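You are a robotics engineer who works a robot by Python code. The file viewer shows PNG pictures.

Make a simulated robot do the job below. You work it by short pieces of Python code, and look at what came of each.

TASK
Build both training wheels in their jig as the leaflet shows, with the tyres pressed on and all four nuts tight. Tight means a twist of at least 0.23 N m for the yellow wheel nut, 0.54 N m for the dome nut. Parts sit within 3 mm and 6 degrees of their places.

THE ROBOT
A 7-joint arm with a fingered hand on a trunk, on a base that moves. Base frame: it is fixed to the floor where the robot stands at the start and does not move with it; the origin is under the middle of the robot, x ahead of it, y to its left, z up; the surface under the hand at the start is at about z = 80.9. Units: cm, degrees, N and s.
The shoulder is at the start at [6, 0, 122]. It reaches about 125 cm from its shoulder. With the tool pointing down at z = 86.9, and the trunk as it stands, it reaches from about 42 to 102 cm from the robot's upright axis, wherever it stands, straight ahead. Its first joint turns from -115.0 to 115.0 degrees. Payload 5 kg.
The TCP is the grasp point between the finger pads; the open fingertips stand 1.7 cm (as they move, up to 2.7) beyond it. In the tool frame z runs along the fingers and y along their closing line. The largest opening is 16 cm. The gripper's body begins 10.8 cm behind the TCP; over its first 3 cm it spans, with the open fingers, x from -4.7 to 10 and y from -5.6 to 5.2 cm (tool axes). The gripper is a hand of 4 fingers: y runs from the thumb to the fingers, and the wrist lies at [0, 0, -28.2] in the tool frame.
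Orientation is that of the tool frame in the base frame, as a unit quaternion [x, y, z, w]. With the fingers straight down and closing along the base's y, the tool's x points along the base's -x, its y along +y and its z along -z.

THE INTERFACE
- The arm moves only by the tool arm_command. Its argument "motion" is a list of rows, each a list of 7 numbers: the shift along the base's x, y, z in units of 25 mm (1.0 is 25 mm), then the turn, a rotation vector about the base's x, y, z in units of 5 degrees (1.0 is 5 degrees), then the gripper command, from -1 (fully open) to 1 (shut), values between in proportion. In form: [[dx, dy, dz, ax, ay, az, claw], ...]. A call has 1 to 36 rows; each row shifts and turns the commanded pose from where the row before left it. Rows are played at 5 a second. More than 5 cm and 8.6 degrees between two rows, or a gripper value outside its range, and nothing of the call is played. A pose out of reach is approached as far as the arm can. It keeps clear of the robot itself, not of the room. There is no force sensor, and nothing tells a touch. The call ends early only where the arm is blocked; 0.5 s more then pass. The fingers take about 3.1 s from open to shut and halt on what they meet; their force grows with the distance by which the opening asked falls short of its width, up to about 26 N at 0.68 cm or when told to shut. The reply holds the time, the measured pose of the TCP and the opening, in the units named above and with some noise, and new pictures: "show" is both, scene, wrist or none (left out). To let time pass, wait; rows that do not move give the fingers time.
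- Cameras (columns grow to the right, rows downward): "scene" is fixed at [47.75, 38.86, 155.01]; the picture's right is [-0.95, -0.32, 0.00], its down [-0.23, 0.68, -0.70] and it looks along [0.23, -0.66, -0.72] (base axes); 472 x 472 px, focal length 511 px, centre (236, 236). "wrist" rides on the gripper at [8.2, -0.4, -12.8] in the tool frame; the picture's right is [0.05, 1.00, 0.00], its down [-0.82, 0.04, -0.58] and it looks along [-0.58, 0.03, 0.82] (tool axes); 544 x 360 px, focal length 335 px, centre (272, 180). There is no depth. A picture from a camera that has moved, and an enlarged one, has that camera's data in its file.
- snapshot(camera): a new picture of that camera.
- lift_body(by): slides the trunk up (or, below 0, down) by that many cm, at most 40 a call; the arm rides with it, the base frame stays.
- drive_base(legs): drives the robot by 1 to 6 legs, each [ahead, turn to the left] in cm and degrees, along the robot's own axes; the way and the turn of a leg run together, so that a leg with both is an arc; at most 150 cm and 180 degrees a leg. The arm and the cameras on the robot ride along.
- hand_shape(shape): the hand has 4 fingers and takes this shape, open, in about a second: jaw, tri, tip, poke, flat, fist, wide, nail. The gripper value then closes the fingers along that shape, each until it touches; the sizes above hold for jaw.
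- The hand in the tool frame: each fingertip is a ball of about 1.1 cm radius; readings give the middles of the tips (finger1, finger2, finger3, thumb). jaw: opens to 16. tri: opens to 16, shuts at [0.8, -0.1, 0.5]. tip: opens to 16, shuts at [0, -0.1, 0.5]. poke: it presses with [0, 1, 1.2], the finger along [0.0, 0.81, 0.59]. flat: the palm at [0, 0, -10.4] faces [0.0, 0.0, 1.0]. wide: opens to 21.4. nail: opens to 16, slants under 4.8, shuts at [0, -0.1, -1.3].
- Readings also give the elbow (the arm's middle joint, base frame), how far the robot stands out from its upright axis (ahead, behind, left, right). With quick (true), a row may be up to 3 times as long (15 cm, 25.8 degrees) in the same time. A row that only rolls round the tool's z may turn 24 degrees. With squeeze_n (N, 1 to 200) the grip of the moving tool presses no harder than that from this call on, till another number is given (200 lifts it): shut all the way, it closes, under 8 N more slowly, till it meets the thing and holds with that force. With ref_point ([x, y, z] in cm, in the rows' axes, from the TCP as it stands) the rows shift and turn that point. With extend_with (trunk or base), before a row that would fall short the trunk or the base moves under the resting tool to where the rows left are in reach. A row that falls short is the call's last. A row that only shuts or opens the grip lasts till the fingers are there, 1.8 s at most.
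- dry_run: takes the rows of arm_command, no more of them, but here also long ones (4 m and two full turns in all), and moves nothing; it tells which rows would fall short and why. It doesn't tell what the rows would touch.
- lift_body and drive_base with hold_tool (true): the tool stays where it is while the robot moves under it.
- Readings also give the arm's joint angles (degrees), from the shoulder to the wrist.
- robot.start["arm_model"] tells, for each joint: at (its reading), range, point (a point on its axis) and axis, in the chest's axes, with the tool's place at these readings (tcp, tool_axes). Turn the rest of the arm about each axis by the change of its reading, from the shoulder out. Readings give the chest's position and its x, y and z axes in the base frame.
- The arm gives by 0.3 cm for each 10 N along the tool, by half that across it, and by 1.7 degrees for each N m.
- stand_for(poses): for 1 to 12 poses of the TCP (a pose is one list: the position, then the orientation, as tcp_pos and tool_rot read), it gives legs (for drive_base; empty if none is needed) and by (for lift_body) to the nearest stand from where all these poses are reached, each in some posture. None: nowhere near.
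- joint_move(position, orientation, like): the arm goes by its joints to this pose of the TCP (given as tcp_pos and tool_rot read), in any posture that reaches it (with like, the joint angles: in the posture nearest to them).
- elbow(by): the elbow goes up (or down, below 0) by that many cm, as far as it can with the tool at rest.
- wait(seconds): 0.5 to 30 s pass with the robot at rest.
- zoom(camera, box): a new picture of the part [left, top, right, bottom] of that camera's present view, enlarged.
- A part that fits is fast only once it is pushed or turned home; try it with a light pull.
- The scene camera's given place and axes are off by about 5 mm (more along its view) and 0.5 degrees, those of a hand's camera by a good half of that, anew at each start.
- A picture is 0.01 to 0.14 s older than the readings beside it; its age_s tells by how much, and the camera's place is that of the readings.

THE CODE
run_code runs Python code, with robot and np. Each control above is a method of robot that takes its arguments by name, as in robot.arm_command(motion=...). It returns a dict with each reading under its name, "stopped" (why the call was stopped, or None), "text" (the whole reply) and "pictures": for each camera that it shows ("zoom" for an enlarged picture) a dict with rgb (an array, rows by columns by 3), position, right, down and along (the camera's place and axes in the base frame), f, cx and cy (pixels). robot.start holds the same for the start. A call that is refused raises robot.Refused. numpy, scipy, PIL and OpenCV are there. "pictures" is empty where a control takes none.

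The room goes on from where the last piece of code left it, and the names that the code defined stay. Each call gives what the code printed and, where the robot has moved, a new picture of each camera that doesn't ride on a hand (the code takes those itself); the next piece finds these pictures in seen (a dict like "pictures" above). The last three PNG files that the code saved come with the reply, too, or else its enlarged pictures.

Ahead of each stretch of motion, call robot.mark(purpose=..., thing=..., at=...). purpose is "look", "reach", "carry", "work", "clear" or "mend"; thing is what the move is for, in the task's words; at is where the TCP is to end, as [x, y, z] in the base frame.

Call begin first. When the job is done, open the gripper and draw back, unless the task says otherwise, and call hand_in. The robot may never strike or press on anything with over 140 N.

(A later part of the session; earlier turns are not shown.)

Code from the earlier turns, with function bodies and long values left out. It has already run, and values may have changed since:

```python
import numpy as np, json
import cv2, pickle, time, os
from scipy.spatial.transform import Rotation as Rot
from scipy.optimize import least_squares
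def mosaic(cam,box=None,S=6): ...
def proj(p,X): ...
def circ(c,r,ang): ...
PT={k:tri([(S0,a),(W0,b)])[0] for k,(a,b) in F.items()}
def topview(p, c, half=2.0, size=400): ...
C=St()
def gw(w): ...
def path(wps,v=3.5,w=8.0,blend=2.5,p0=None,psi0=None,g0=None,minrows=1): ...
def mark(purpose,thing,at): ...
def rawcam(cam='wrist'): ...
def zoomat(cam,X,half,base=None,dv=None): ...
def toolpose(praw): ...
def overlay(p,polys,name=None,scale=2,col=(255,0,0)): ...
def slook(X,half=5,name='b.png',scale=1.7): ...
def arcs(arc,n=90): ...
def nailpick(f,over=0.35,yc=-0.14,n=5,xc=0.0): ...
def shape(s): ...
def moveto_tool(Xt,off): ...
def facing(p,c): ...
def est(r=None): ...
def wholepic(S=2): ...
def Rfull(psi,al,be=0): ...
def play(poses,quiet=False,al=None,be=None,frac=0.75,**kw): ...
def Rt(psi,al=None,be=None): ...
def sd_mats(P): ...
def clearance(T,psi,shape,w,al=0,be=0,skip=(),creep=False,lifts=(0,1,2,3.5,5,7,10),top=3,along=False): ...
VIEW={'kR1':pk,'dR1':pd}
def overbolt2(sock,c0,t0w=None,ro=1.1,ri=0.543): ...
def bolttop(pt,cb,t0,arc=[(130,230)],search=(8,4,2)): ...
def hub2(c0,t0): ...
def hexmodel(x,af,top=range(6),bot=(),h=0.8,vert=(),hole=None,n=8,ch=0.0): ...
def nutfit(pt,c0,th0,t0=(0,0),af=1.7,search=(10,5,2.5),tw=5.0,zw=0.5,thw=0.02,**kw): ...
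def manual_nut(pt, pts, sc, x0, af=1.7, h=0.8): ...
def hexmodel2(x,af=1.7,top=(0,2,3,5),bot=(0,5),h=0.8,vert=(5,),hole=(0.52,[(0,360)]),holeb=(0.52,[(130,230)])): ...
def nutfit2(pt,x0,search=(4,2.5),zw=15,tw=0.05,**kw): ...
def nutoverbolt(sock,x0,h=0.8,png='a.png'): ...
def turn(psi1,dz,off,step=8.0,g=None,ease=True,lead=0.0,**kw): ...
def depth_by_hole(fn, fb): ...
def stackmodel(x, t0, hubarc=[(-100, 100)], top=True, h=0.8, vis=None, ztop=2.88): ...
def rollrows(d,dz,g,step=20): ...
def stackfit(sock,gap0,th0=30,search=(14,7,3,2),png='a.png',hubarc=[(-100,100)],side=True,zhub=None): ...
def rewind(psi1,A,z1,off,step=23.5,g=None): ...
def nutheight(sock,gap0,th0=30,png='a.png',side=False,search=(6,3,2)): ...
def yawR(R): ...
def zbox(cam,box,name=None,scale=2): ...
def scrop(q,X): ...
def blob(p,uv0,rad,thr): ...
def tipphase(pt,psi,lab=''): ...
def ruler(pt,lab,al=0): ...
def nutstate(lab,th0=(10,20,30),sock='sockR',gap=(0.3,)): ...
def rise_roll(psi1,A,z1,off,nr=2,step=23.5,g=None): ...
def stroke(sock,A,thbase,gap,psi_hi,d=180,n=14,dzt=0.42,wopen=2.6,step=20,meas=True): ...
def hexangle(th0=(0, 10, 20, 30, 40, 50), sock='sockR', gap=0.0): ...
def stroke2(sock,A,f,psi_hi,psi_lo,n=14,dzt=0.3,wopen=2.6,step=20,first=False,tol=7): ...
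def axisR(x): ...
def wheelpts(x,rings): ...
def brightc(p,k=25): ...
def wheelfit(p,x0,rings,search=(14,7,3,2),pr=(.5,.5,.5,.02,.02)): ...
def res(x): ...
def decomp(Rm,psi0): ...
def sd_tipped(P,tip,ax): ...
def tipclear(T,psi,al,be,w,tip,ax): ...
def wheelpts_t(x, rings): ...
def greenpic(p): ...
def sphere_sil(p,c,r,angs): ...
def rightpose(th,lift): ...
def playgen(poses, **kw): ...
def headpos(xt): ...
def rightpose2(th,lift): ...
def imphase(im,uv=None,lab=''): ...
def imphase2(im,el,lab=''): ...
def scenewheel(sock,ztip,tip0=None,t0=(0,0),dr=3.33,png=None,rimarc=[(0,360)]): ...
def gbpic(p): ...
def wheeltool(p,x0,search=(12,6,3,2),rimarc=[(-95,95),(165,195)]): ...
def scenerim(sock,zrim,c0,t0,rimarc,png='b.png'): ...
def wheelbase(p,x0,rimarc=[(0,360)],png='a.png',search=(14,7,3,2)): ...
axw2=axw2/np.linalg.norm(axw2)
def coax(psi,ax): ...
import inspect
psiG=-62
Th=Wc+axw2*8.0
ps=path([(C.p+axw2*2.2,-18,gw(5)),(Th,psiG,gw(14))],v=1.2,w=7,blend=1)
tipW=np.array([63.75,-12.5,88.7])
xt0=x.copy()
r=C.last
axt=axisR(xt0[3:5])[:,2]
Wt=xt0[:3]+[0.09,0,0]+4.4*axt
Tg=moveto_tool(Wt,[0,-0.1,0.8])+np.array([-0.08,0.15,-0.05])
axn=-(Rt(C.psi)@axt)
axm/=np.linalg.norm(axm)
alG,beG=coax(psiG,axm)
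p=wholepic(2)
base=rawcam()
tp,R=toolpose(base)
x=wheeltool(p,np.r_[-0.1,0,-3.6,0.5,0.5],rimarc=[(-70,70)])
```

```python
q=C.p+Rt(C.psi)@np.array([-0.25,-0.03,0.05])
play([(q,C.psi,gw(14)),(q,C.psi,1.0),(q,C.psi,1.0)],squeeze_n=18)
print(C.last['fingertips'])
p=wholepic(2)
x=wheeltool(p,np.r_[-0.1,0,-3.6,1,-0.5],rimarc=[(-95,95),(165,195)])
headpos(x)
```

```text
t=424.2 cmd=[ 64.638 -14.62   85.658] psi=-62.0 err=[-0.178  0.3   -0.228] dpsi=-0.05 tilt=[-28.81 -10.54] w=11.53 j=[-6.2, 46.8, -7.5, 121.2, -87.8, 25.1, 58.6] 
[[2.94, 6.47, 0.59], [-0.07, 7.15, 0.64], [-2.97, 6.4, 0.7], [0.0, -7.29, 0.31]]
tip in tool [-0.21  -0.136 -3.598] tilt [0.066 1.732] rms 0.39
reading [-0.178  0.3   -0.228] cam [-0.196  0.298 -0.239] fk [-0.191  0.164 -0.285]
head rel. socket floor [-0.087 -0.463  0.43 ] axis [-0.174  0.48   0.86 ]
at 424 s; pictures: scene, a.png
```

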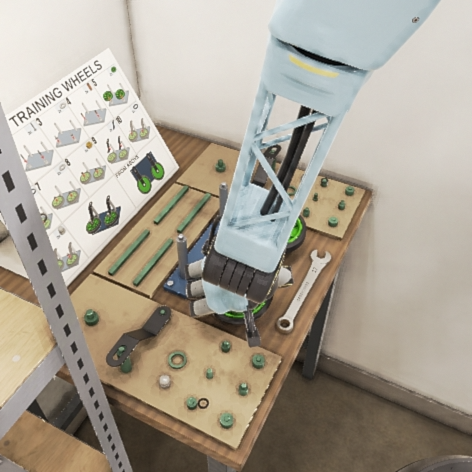

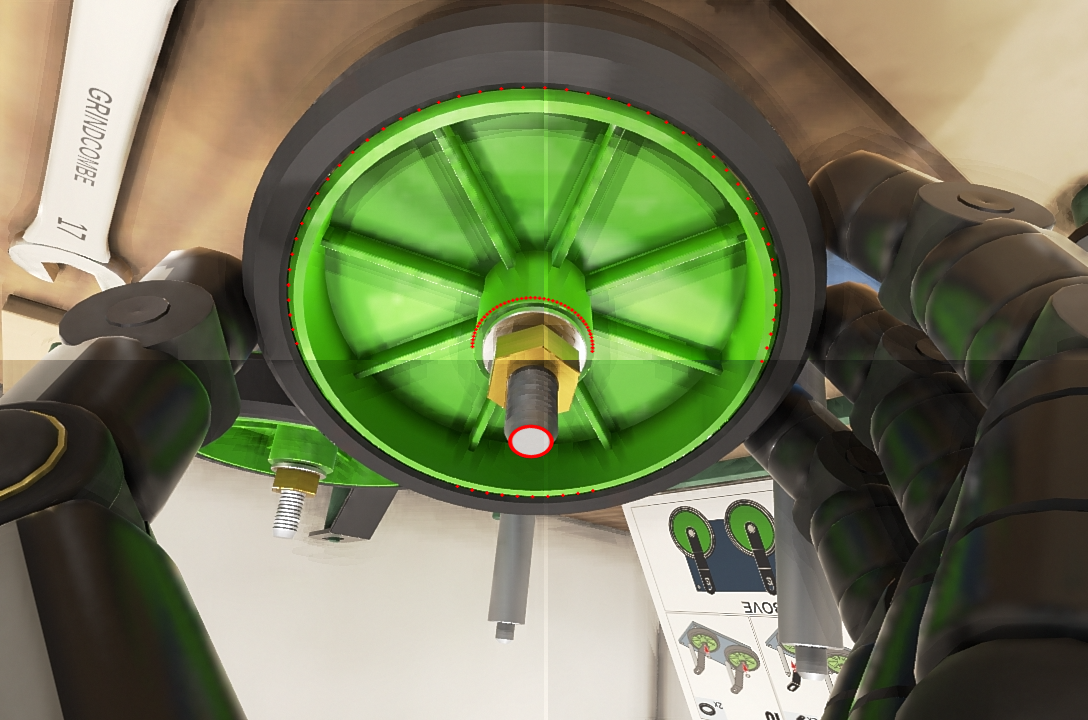

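```python
xt1=x.copy(); axt=axisR(xt1[3:5])[:,2]; ht=xt1[:3]+[0.09,0,0]+6.64*axt
R0_=Rfull(C.psi,C.al,C.be); a0=-(R0_.as_matrix()@axt); H0=C.p+R0_.as_matrix()@ht   # head in commanded frame
th0=np.degrees(np.arccos(a0[2])); dirv=np.r_[a0[:2]/np.linalg.norm(a0[:2]),0]; kax=np.cross(dirv,[0,0,1.])
def decomp(Rw,g0):
    o=least_squares(lambda v:(Rfull(*v)*Rw.inv()).as_rotvec(),g0); return o.x
def rpose(th,Hc,tw=0):
    Rw=Rot.from_rotvec(np.radians(tw)*np.array([0,0,1.]))*Rot.from_rotvec(np.radians(th0-th)*kax)*R0_
    v=decomp(Rw,[C.psi,C.al,C.be]); return (Hc-Rw.as_matrix()@ht,v[0],v[1],v[2],1.0)
FL=PT['sockL']-[0,0,0.66]
print(th0,dirv,H0-FL)
H1=H0+np.array([0.087,0.463,-0.43])+dirv*(-0.08)+[0,0,0.27]
P=[rpose(th0+(18-th0)*t,H0+(H1-H0)*min(1,t*1.4)) for t in (0.2,0.45,0.7,0.9,1.0)]
for q in P+[rpose(0,H1)]: print(q,clearance(q[0],q[1],'jaw',12.6,q[2],q[3],skip=('yL','yR','wheelL','socks'),lifts=(0,),top=2))
```

```text
30.727950728487738 [-0.341  0.94   0.   ] [ 0.101 -0.717  0.68 ]
(array([ 64.71 , -14.621,  85.68 ]), np.float64(-62.00730699334916), np.float64(3.8717224891987487), np.float64(-29.63779005528953), 1.0) [(2.25, 'plate', 'outer'), (2.67, 'posts', 'outer')]
(array([ 64.802, -14.627,  85.701]), np.float64(-62.0163205915563), np.float64(3.4246104369850894), np.float64(-26.487354277267723), 1.0) [(2.43, 'plate', 'mid'), (2.57, 'posts', 'outer')]
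(array([ 64.894, -14.636,  85.714]), np.float64(-62.02521611673725), np.float64(2.978176826308273), np.float64(-23.336822780918926), 1.0) [(2.48, 'posts', 'outer'), (2.49, 'plate', 'mid')]
(array([ 64.939, -14.747,  85.76 ]), np.float64(-62.03225814621709), np.float64(2.6215094301040365), np.float64(-20.816329997646893), 1.0) [(2.36, 'posts', 'outer'), (2.56, 'plate', 'mid')]
(array([ 64.961, -14.807,  85.782]), np.float64(-62.035757049923156), np.float64(2.443333485457056), np.float64(-19.556061387515147), 1.0) [(2.3, 'posts', 'outer'), (2.59, 'plate', 'mid')]
(array([ 65.281, -15.688,  85.94 ]), np.float64(-62.08421853531865), np.float64(-0.0655137095269051), np.float64(-1.7316751900803387), 1.0) [(1.17, 'posts', 'outer'), (2.97, 'plate', 'mid')]
at 424 s; pictures: none, as the robot has not moved
```

```python
mark('mend','left wheel',P[-1][0])
playgen(P)
p=wholepic(2)
x=wheeltool(p,xt1,rimarc=[(-95,95),(165,195)])
headpos(x); print(C.last['fingertips'])
```

```text
t=425.6 cmd=[ 64.961 -14.807  85.782] psi=-62.0 err=[-0.071  0.167 -0.212] dpsi=0.21 tilt=[-18.23  -6.72] w=11.16 j=[8.1, 44.3, 2.8, 118.5, -68.9, 21.3, 31.3] 
tip in tool [-0.137  0.028 -3.7  ] tilt [2.291 1.627] rms 0.29
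reading [-0.071  0.167 -0.212] cam [-0.265  0.218 -0.155] fk [-0.216  0.015 -0.193]
head rel. socket floor [-0.092 -0.155  0.418] axis [-0.072  0.31   0.948]
[[2.93, 6.29, 0.63], [0.0, 7.05, 0.73], [-2.97, 6.33, 0.56], [-0.01, -7.43, 0.36]]
at 426 s; pictures: scene, a.png
```

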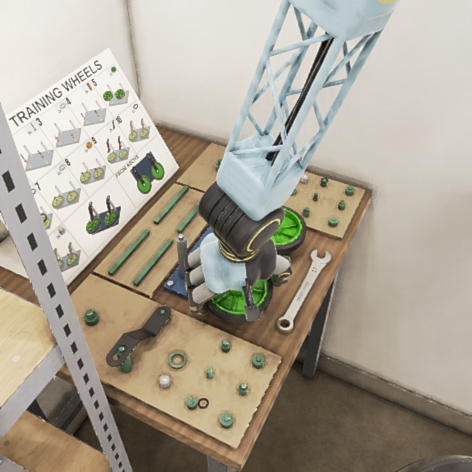

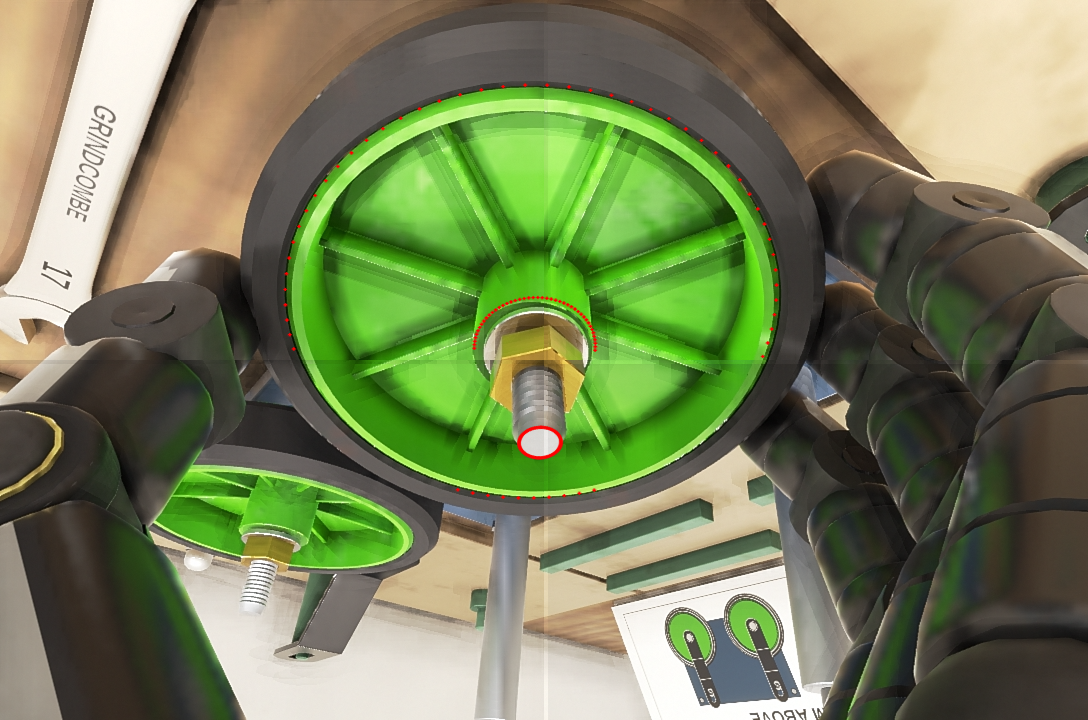

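```python
H2=FL+np.array([-0.02,-0.05,0.25])
P=[rpose(18+(8-18)*t,H1+(H2-H1)*min(1,t*1.5)) for t in (0.25,0.55,0.85,1.0)]
mark('mend','left wheel',P[-1][0])
playgen(P)
p=wholepic(2)
x=wheeltool(p,xt1,rimarc=[(-95,95),(165,195)])
headpos(x); print(C.last['fingertips'])
```

```text
t=427.0 cmd=[ 64.901 -15.012  85.636] psi=-62.1 err=[-0.101 -0.038 -0.166] dpsi=0.08 tilt=[-9.15 -3.7 ] w=11.17 j=[24.0, 45.5, 16.5, 115.5, -55.5, 24.3, 11.1] 
tip in tool [-0.1   -0.042 -3.604] tilt [1.815 0.303] rms 0.41
reading [-0.101 -0.038 -0.166] cam [-0.077  0.078 -0.148] fk [-0.13  -0.147 -0.187]
head rel. socket floor [-0.194 -0.184  0.1  ] axis [-0.032  0.167  0.985]
[[2.93, 6.29, 0.63], [0.0, 7.05, 0.73], [-2.97, 6.33, 0.56], [-0.01, -7.43, 0.36]]
at 427 s; pictures: scene, a.png
```

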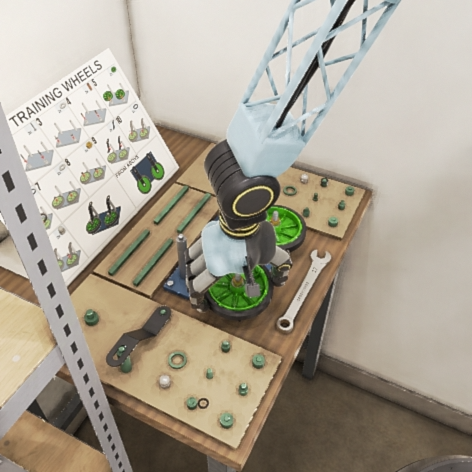

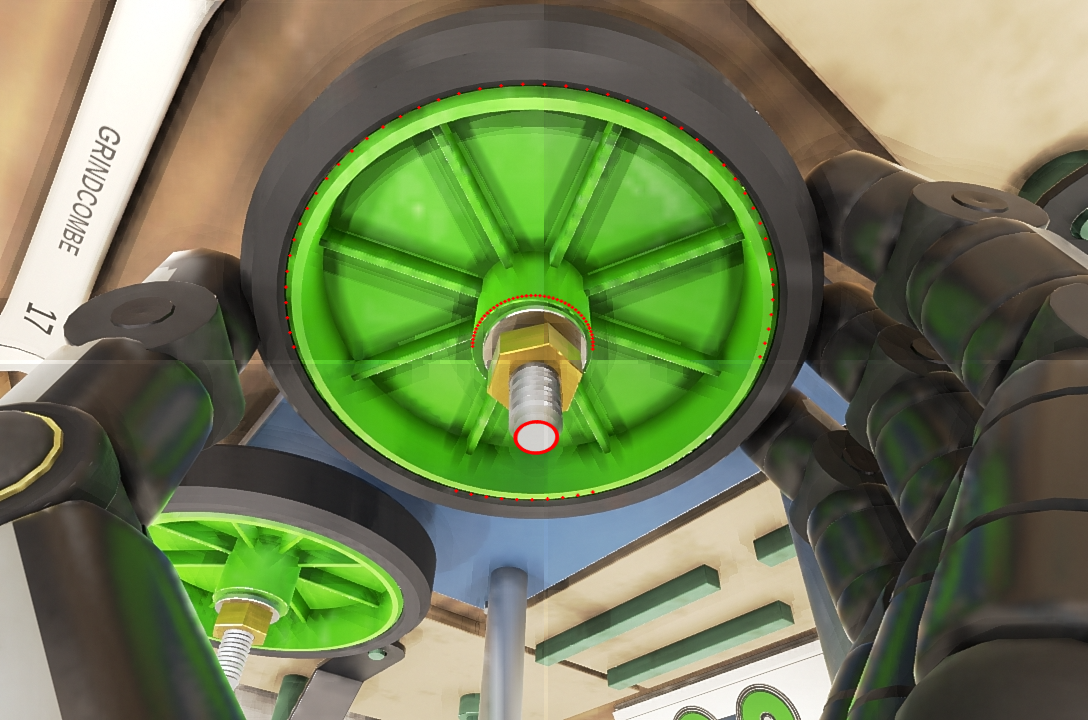

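```python
H3=FL+np.array([0.05,0.12,0.05])
P=[rpose(8+(-1-8)*t,H2+(H3-H2)*min(1,t*1.2),tw=10*t) for t in (0.25,0.55,0.85,1.0)]
for q in P: print(q,clearance(q[0],q[1],'jaw',14.5,q[2],q[3],skip=('yL','yR','wheelL','socks'),lifts=(0,3,6),top=2))
mark('mend','left wheel',P[-1][0])
playgen(P)
p=wholepic(2)
x=wheeltool(p,xt1,rimarc=[(-95,95),(165,195)])
headpos(x); print(C.last['fingertips'])
s=slook(PT['sockL']+[0,0,2],9,'b.png',1.8)
```

```text
(array([ 64.947, -15.072,  85.591]), np.float64(-59.568877166305896), np.float64(0.7337337822628642), np.float64(-7.4258850861501635), 1.0) [(2.25, 'posts', 'outer'), (2.77, 'plate', 'mid')]
(array([ 65.014, -15.14 ,  85.532]), np.float64(-56.57608871589969), np.float64(0.35818130858520664), np.float64(-4.752116020915202), 1.0) [(2.61, 'posts', 'outer'), (2.75, 'plate', 'outer')]
(array([ 65.094, -15.206,  85.469]), np.float64(-53.58328615071113), np.float64(-0.016922158417811813), np.float64(-2.0782860989886984), 1.0) [(2.6, 'plate', 'outer'), (2.96, 'posts', 'outer')]
(array([ 65.127, -15.266,  85.47 ]), np.float64(-52.086882087057745), np.float64(-0.20430596098747886), np.float64(-0.7413475997072485), 1.0) [(2.56, 'plate', 'outer'), (2.98, 'posts', 'outer')]
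t=428.1 cmd=[ 65.127 -15.266  85.47 ] psi=-52.1 err=[-0.197 -0.024 -0.17 ] dpsi=0.03 tilt=[-0.66 -0.83] w=11.1 j=[37.5, 49.7, 29.4, 111.9, -48.7, 30.6, -11.4] 
tip in tool [-0.097 -0.165 -3.623] tilt [0.71  0.259] rms 0.26
reading [-0.197 -0.024 -0.17 ] cam [-0.14  -0.004 -0.05 ] fk [-0.236 -0.076 -0.166]
head rel. socket floor [-0.187 -0.024 -0.056] axis [0.002 0.012 1.   ]
[[2.93, 6.29, 0.63], [0.0, 7.05, 0.73], [-3.04, 6.17, 0.69], [-0.01, -7.43, 0.36]]
at 428 s; pictures: scene, a.png, b.png
```

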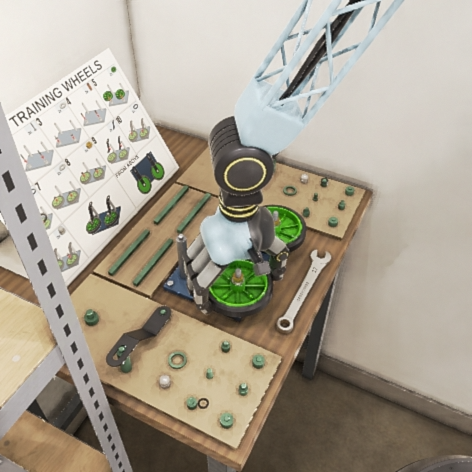

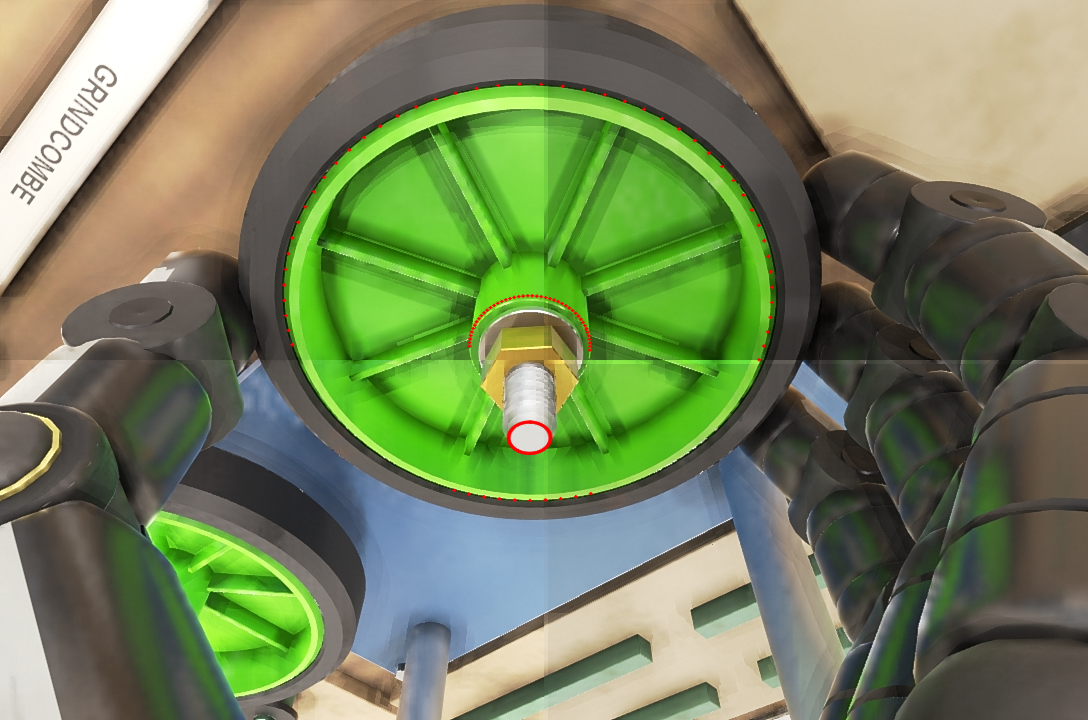

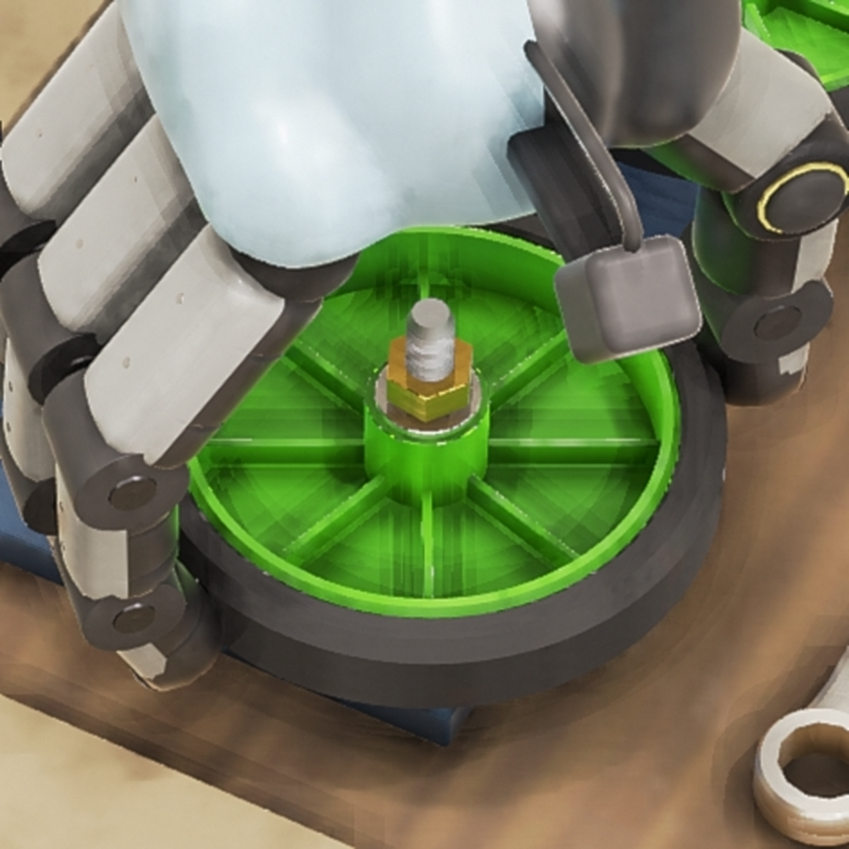

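```python
rc,ax=scenerim('sockL',85.61,np.array([0,0]),[0,0],[(60,215)],png='b.png')
ps_=zoomat('scene',PT['sockL']+[0,0,4.5],2)
print(proj(ps_,PT['sockL']+[0,0,5.94]))
overlay(ps_,[circ(PT['sockL']+[0,0,5.94],.38,arcs([(0,360)])),circ(PT['sockL']+[0,0,3.1],1.302,arcs([(0,360)]))],'a.png',2)
```

```text
rim centre [0.013 0.085] axis [ 0.001 -0.007  1.   ] head [0.011 0.109] rms 0.03
[[240.799 205.485]]
at 428 s; pictures: b.png, a.png
```

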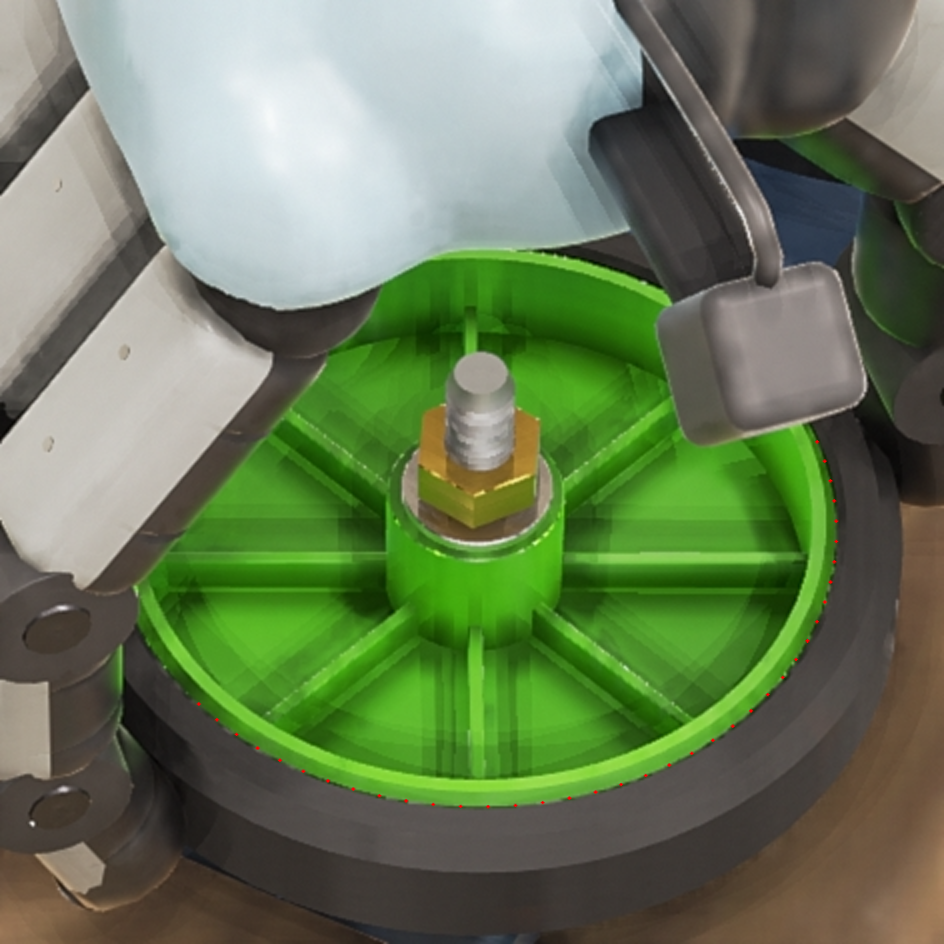

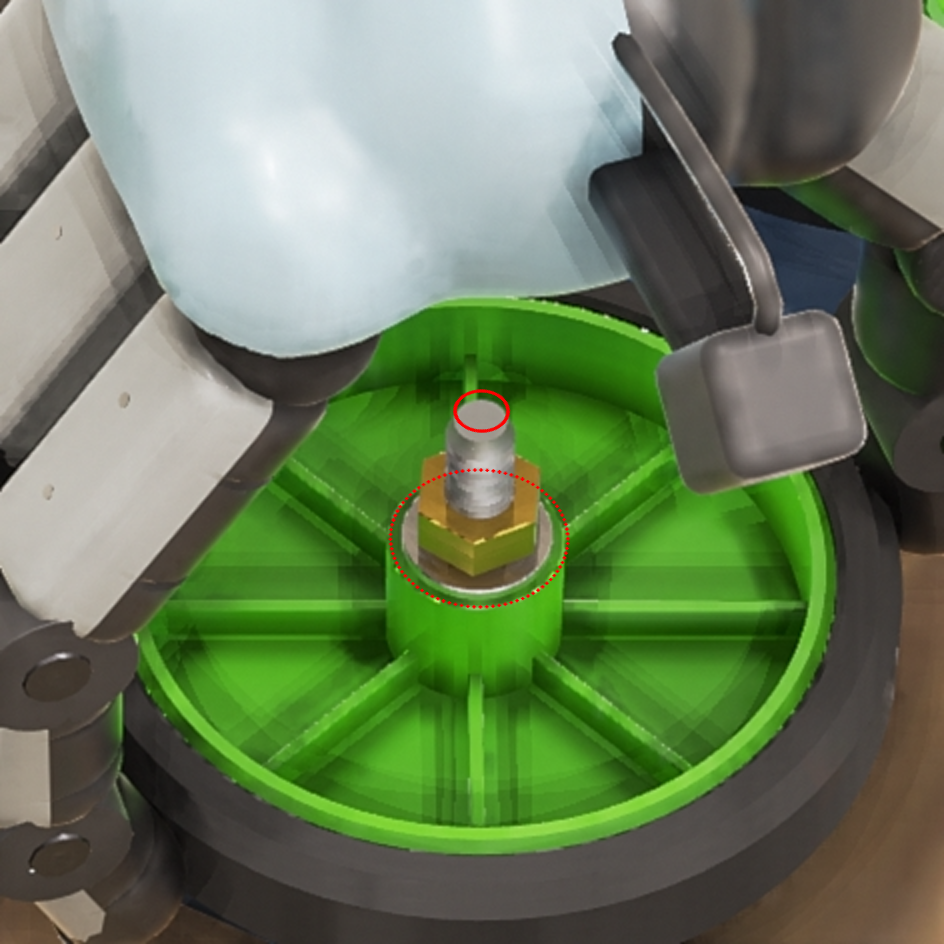

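```python
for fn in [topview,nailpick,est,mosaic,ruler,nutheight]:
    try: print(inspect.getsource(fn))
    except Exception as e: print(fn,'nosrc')
s1=slook([55.4,-12.9,80.6],4,'a.png',2)
s2=slook([52.8,-31.2,80.6],4,'b.png',2)
s3=slook([54.1,-22,80.6],11,'c.png',2)
```

```text
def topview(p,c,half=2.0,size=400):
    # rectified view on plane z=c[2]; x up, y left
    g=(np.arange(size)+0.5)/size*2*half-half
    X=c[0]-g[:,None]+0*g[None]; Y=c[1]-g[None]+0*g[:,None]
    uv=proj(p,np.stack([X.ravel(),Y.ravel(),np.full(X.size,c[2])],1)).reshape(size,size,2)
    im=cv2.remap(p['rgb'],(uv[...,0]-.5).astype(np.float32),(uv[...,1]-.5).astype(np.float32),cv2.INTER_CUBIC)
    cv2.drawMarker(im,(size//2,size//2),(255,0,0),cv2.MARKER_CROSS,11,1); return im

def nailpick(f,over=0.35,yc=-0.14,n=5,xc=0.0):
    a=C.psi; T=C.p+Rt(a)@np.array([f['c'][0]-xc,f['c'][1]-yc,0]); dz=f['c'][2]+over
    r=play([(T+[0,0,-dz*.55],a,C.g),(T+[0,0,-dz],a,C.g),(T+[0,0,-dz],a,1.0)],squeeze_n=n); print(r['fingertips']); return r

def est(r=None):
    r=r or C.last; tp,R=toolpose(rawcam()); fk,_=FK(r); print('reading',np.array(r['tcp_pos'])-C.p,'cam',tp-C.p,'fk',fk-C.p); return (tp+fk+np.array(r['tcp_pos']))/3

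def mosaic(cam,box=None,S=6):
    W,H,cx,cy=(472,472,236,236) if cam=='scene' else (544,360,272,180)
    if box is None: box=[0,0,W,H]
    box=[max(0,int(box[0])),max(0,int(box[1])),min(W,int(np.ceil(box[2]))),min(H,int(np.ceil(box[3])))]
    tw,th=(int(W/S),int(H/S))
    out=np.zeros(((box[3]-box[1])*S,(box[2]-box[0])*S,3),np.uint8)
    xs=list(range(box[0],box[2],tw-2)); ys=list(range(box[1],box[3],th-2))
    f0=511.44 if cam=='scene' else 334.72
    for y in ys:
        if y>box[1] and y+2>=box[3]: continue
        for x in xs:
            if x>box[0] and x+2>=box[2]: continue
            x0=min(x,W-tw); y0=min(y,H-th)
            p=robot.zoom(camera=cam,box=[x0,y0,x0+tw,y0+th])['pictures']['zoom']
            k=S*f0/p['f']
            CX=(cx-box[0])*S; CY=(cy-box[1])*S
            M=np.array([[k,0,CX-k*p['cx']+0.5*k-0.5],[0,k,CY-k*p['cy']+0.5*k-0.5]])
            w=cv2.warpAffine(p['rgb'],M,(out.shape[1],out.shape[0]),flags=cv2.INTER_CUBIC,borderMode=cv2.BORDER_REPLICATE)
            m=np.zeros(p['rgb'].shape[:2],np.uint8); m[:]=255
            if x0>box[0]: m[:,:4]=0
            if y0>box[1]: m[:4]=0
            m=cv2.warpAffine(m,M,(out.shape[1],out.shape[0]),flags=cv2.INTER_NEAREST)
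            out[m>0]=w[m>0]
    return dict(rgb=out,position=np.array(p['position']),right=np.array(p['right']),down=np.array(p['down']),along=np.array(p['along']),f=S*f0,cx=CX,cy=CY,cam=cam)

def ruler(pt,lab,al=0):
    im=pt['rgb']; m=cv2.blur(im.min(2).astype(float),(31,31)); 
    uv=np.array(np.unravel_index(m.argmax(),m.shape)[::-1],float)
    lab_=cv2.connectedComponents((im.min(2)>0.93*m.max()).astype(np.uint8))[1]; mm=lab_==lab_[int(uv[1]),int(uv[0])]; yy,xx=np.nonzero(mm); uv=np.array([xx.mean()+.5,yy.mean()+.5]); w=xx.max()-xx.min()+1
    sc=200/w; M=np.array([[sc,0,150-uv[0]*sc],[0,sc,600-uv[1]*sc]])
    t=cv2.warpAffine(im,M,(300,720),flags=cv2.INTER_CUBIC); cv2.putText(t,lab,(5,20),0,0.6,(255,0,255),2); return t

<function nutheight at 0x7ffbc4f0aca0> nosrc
at 428 s; pictures: a.png, b.png, c.png
```

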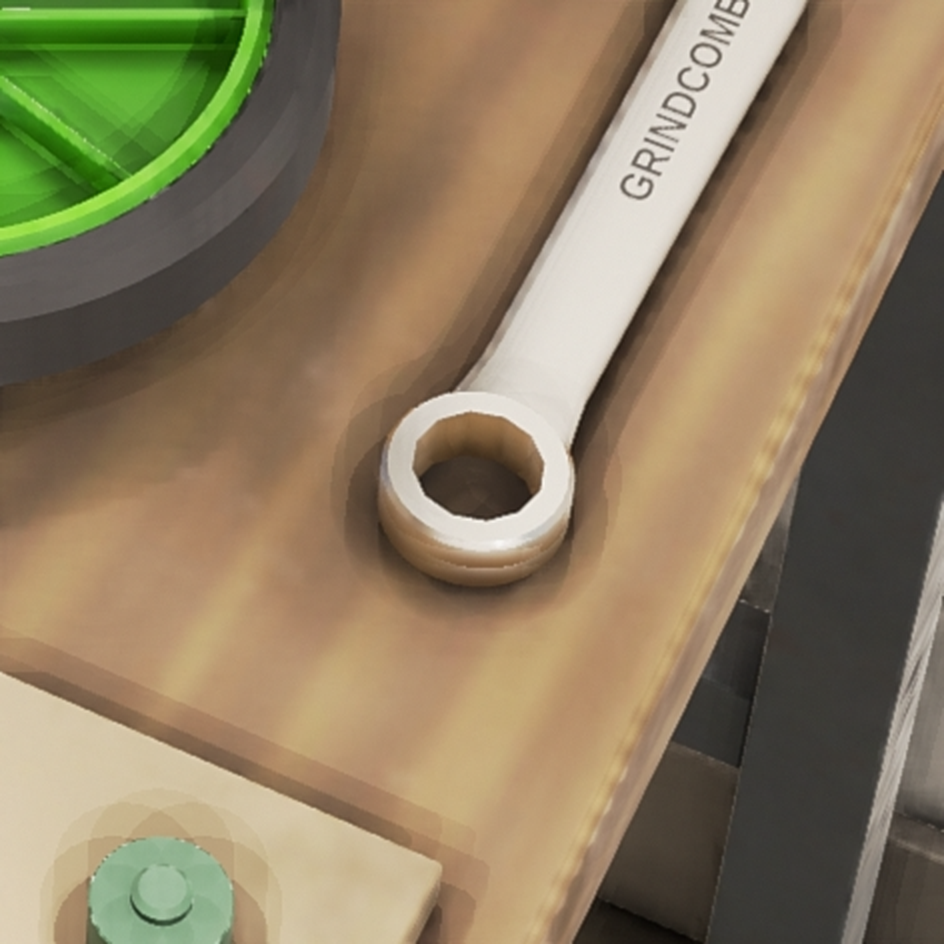

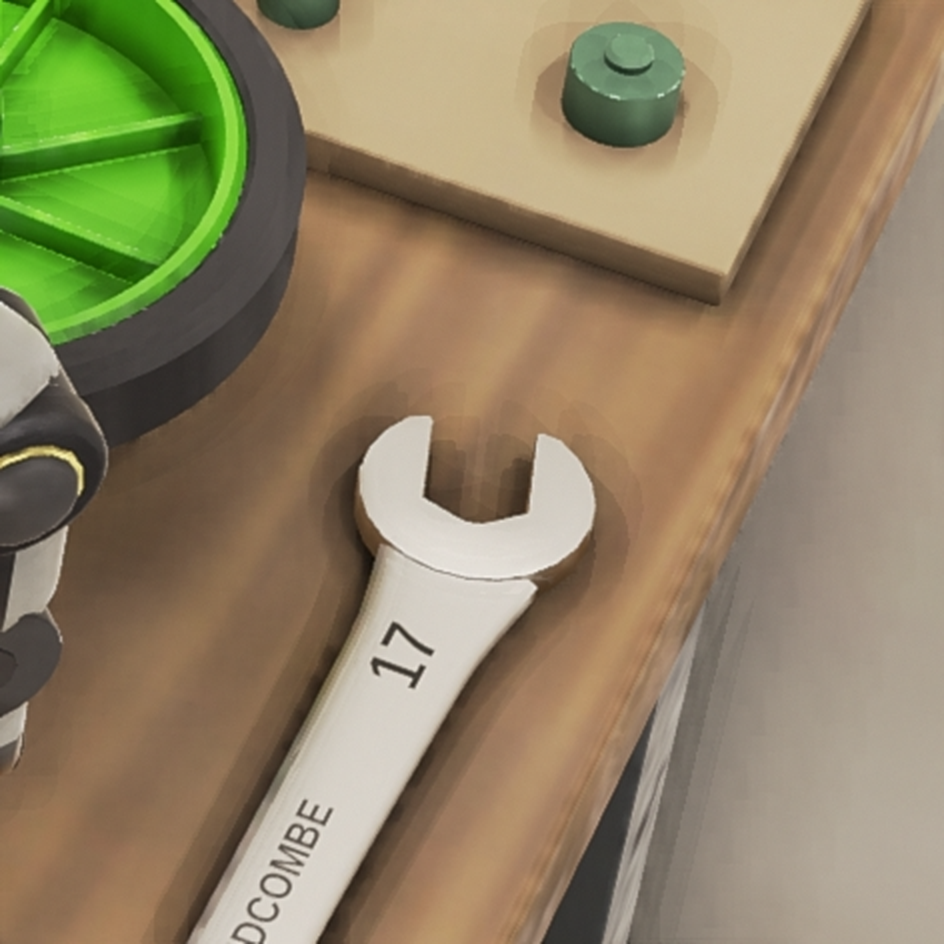

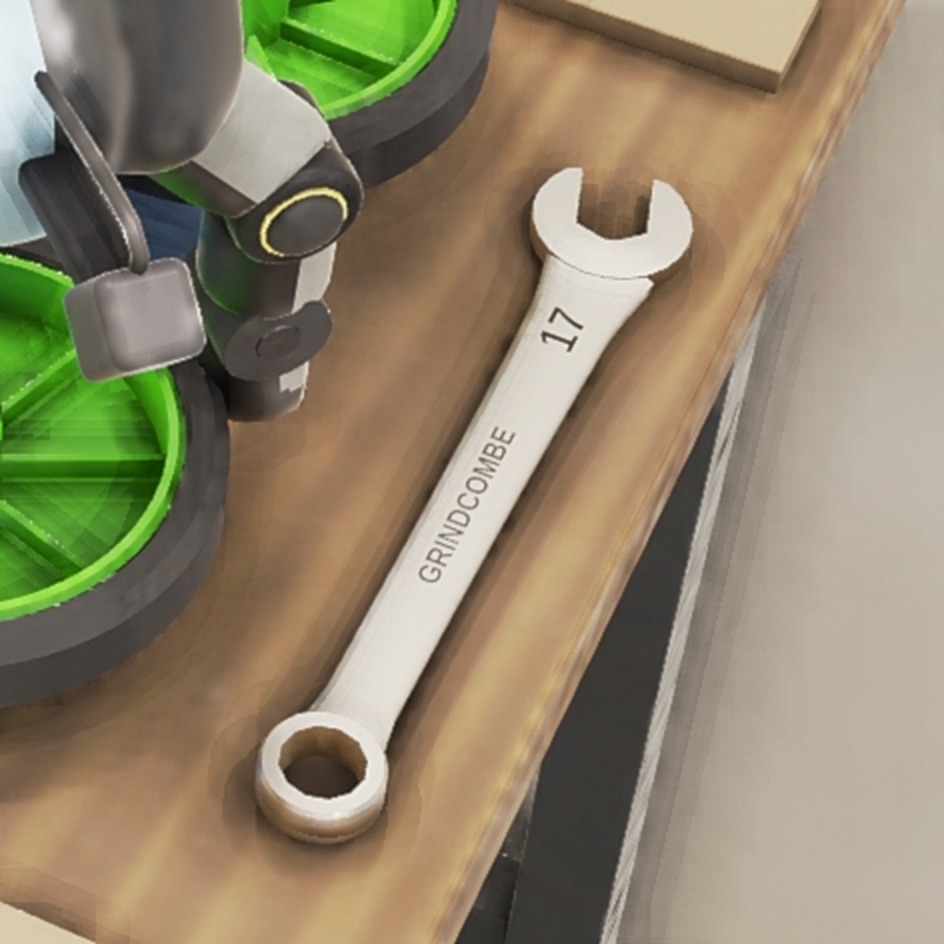

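```python
from PIL import Image
SP0={'ring':s1,'open':s2,'all':s3}
a=topview(s1,[55.4,-12.9,81.05],2.5,750); b=topview(s2,[52.8,-31.2,80.75],2.5,750)
for im in (a,b):
    for k in range(-2,3):
        cv2.line(im,(375+150*k,0),(375+150*k,12),(255,0,0),1); cv2.line(im,(0,375+150*k),(12,375+150*k),(255,0,0),1)
Image.fromarray(np.hstack([a,b])).save('a.png')
c=topview(s3,[54.1,-22,80.7],12,1200)[400:800]
Image.fromarray(c).save('b.png')
```

```text
at 428 s; pictures: a.png, b.png
```

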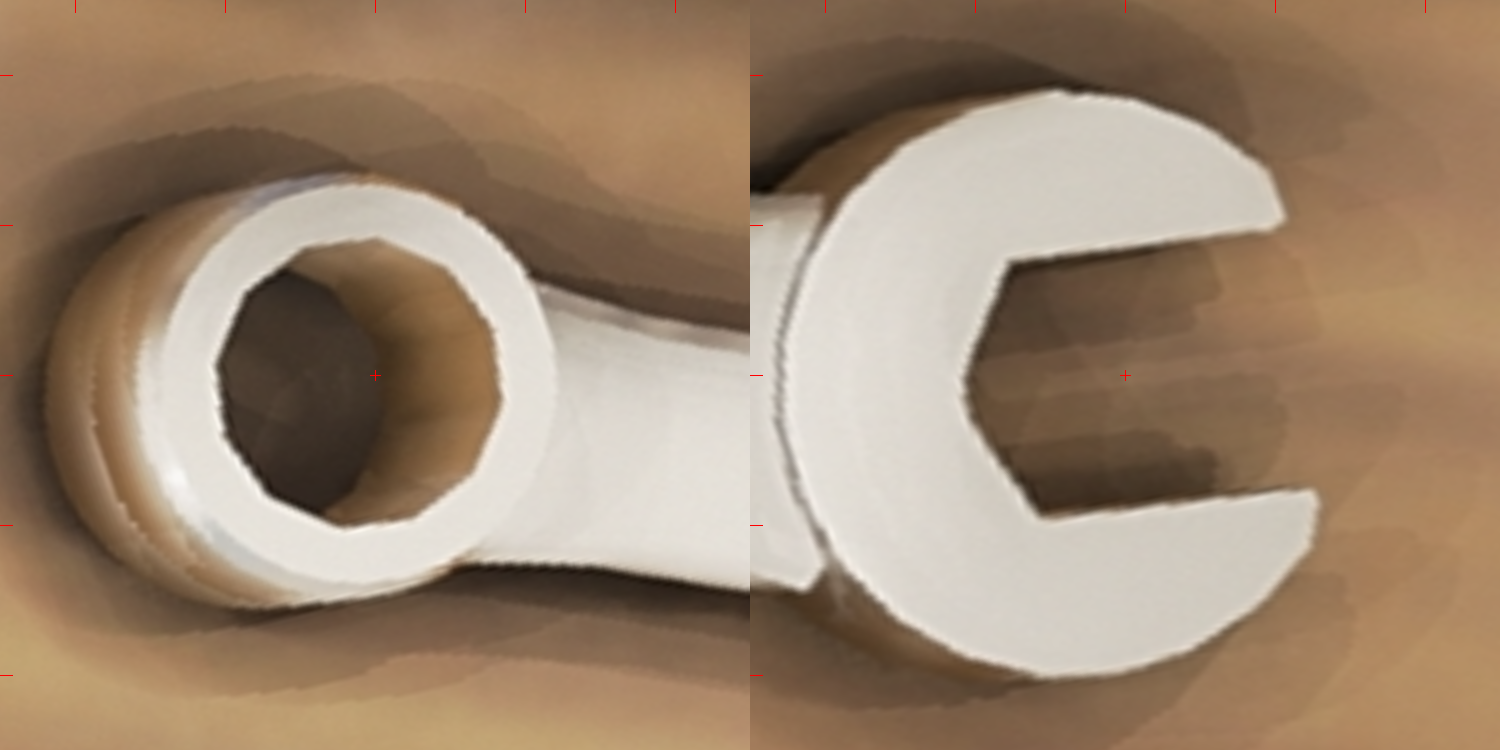

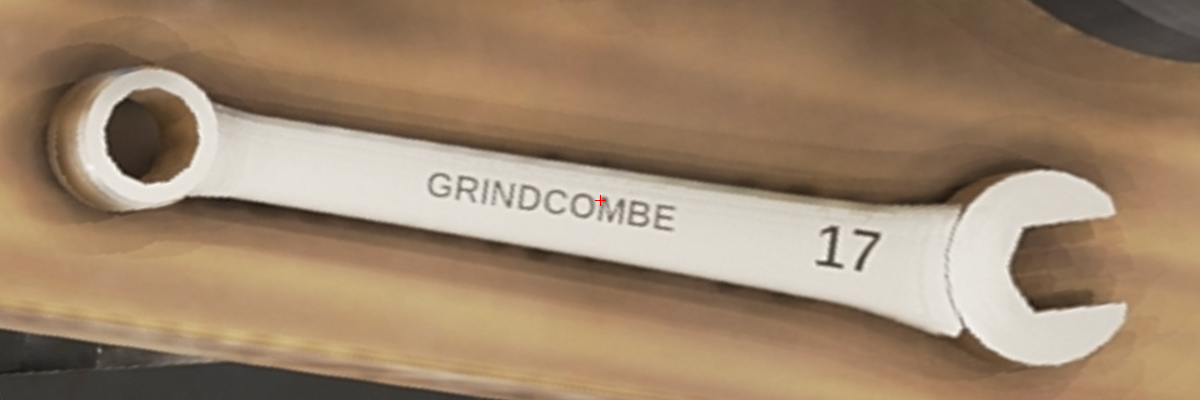

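```python
m=mosaic('scene',[0,45,185,280],6)
Image.fromarray(m['rgb']).save('a.png'); print(m['rgb'].shape)
print(list(VIEW.keys()))
```

```text
(1410, 1110, 3)
['kR1', 'dR1', 'dL1', 'brL1']
at 428 s; pictures: a.png
```

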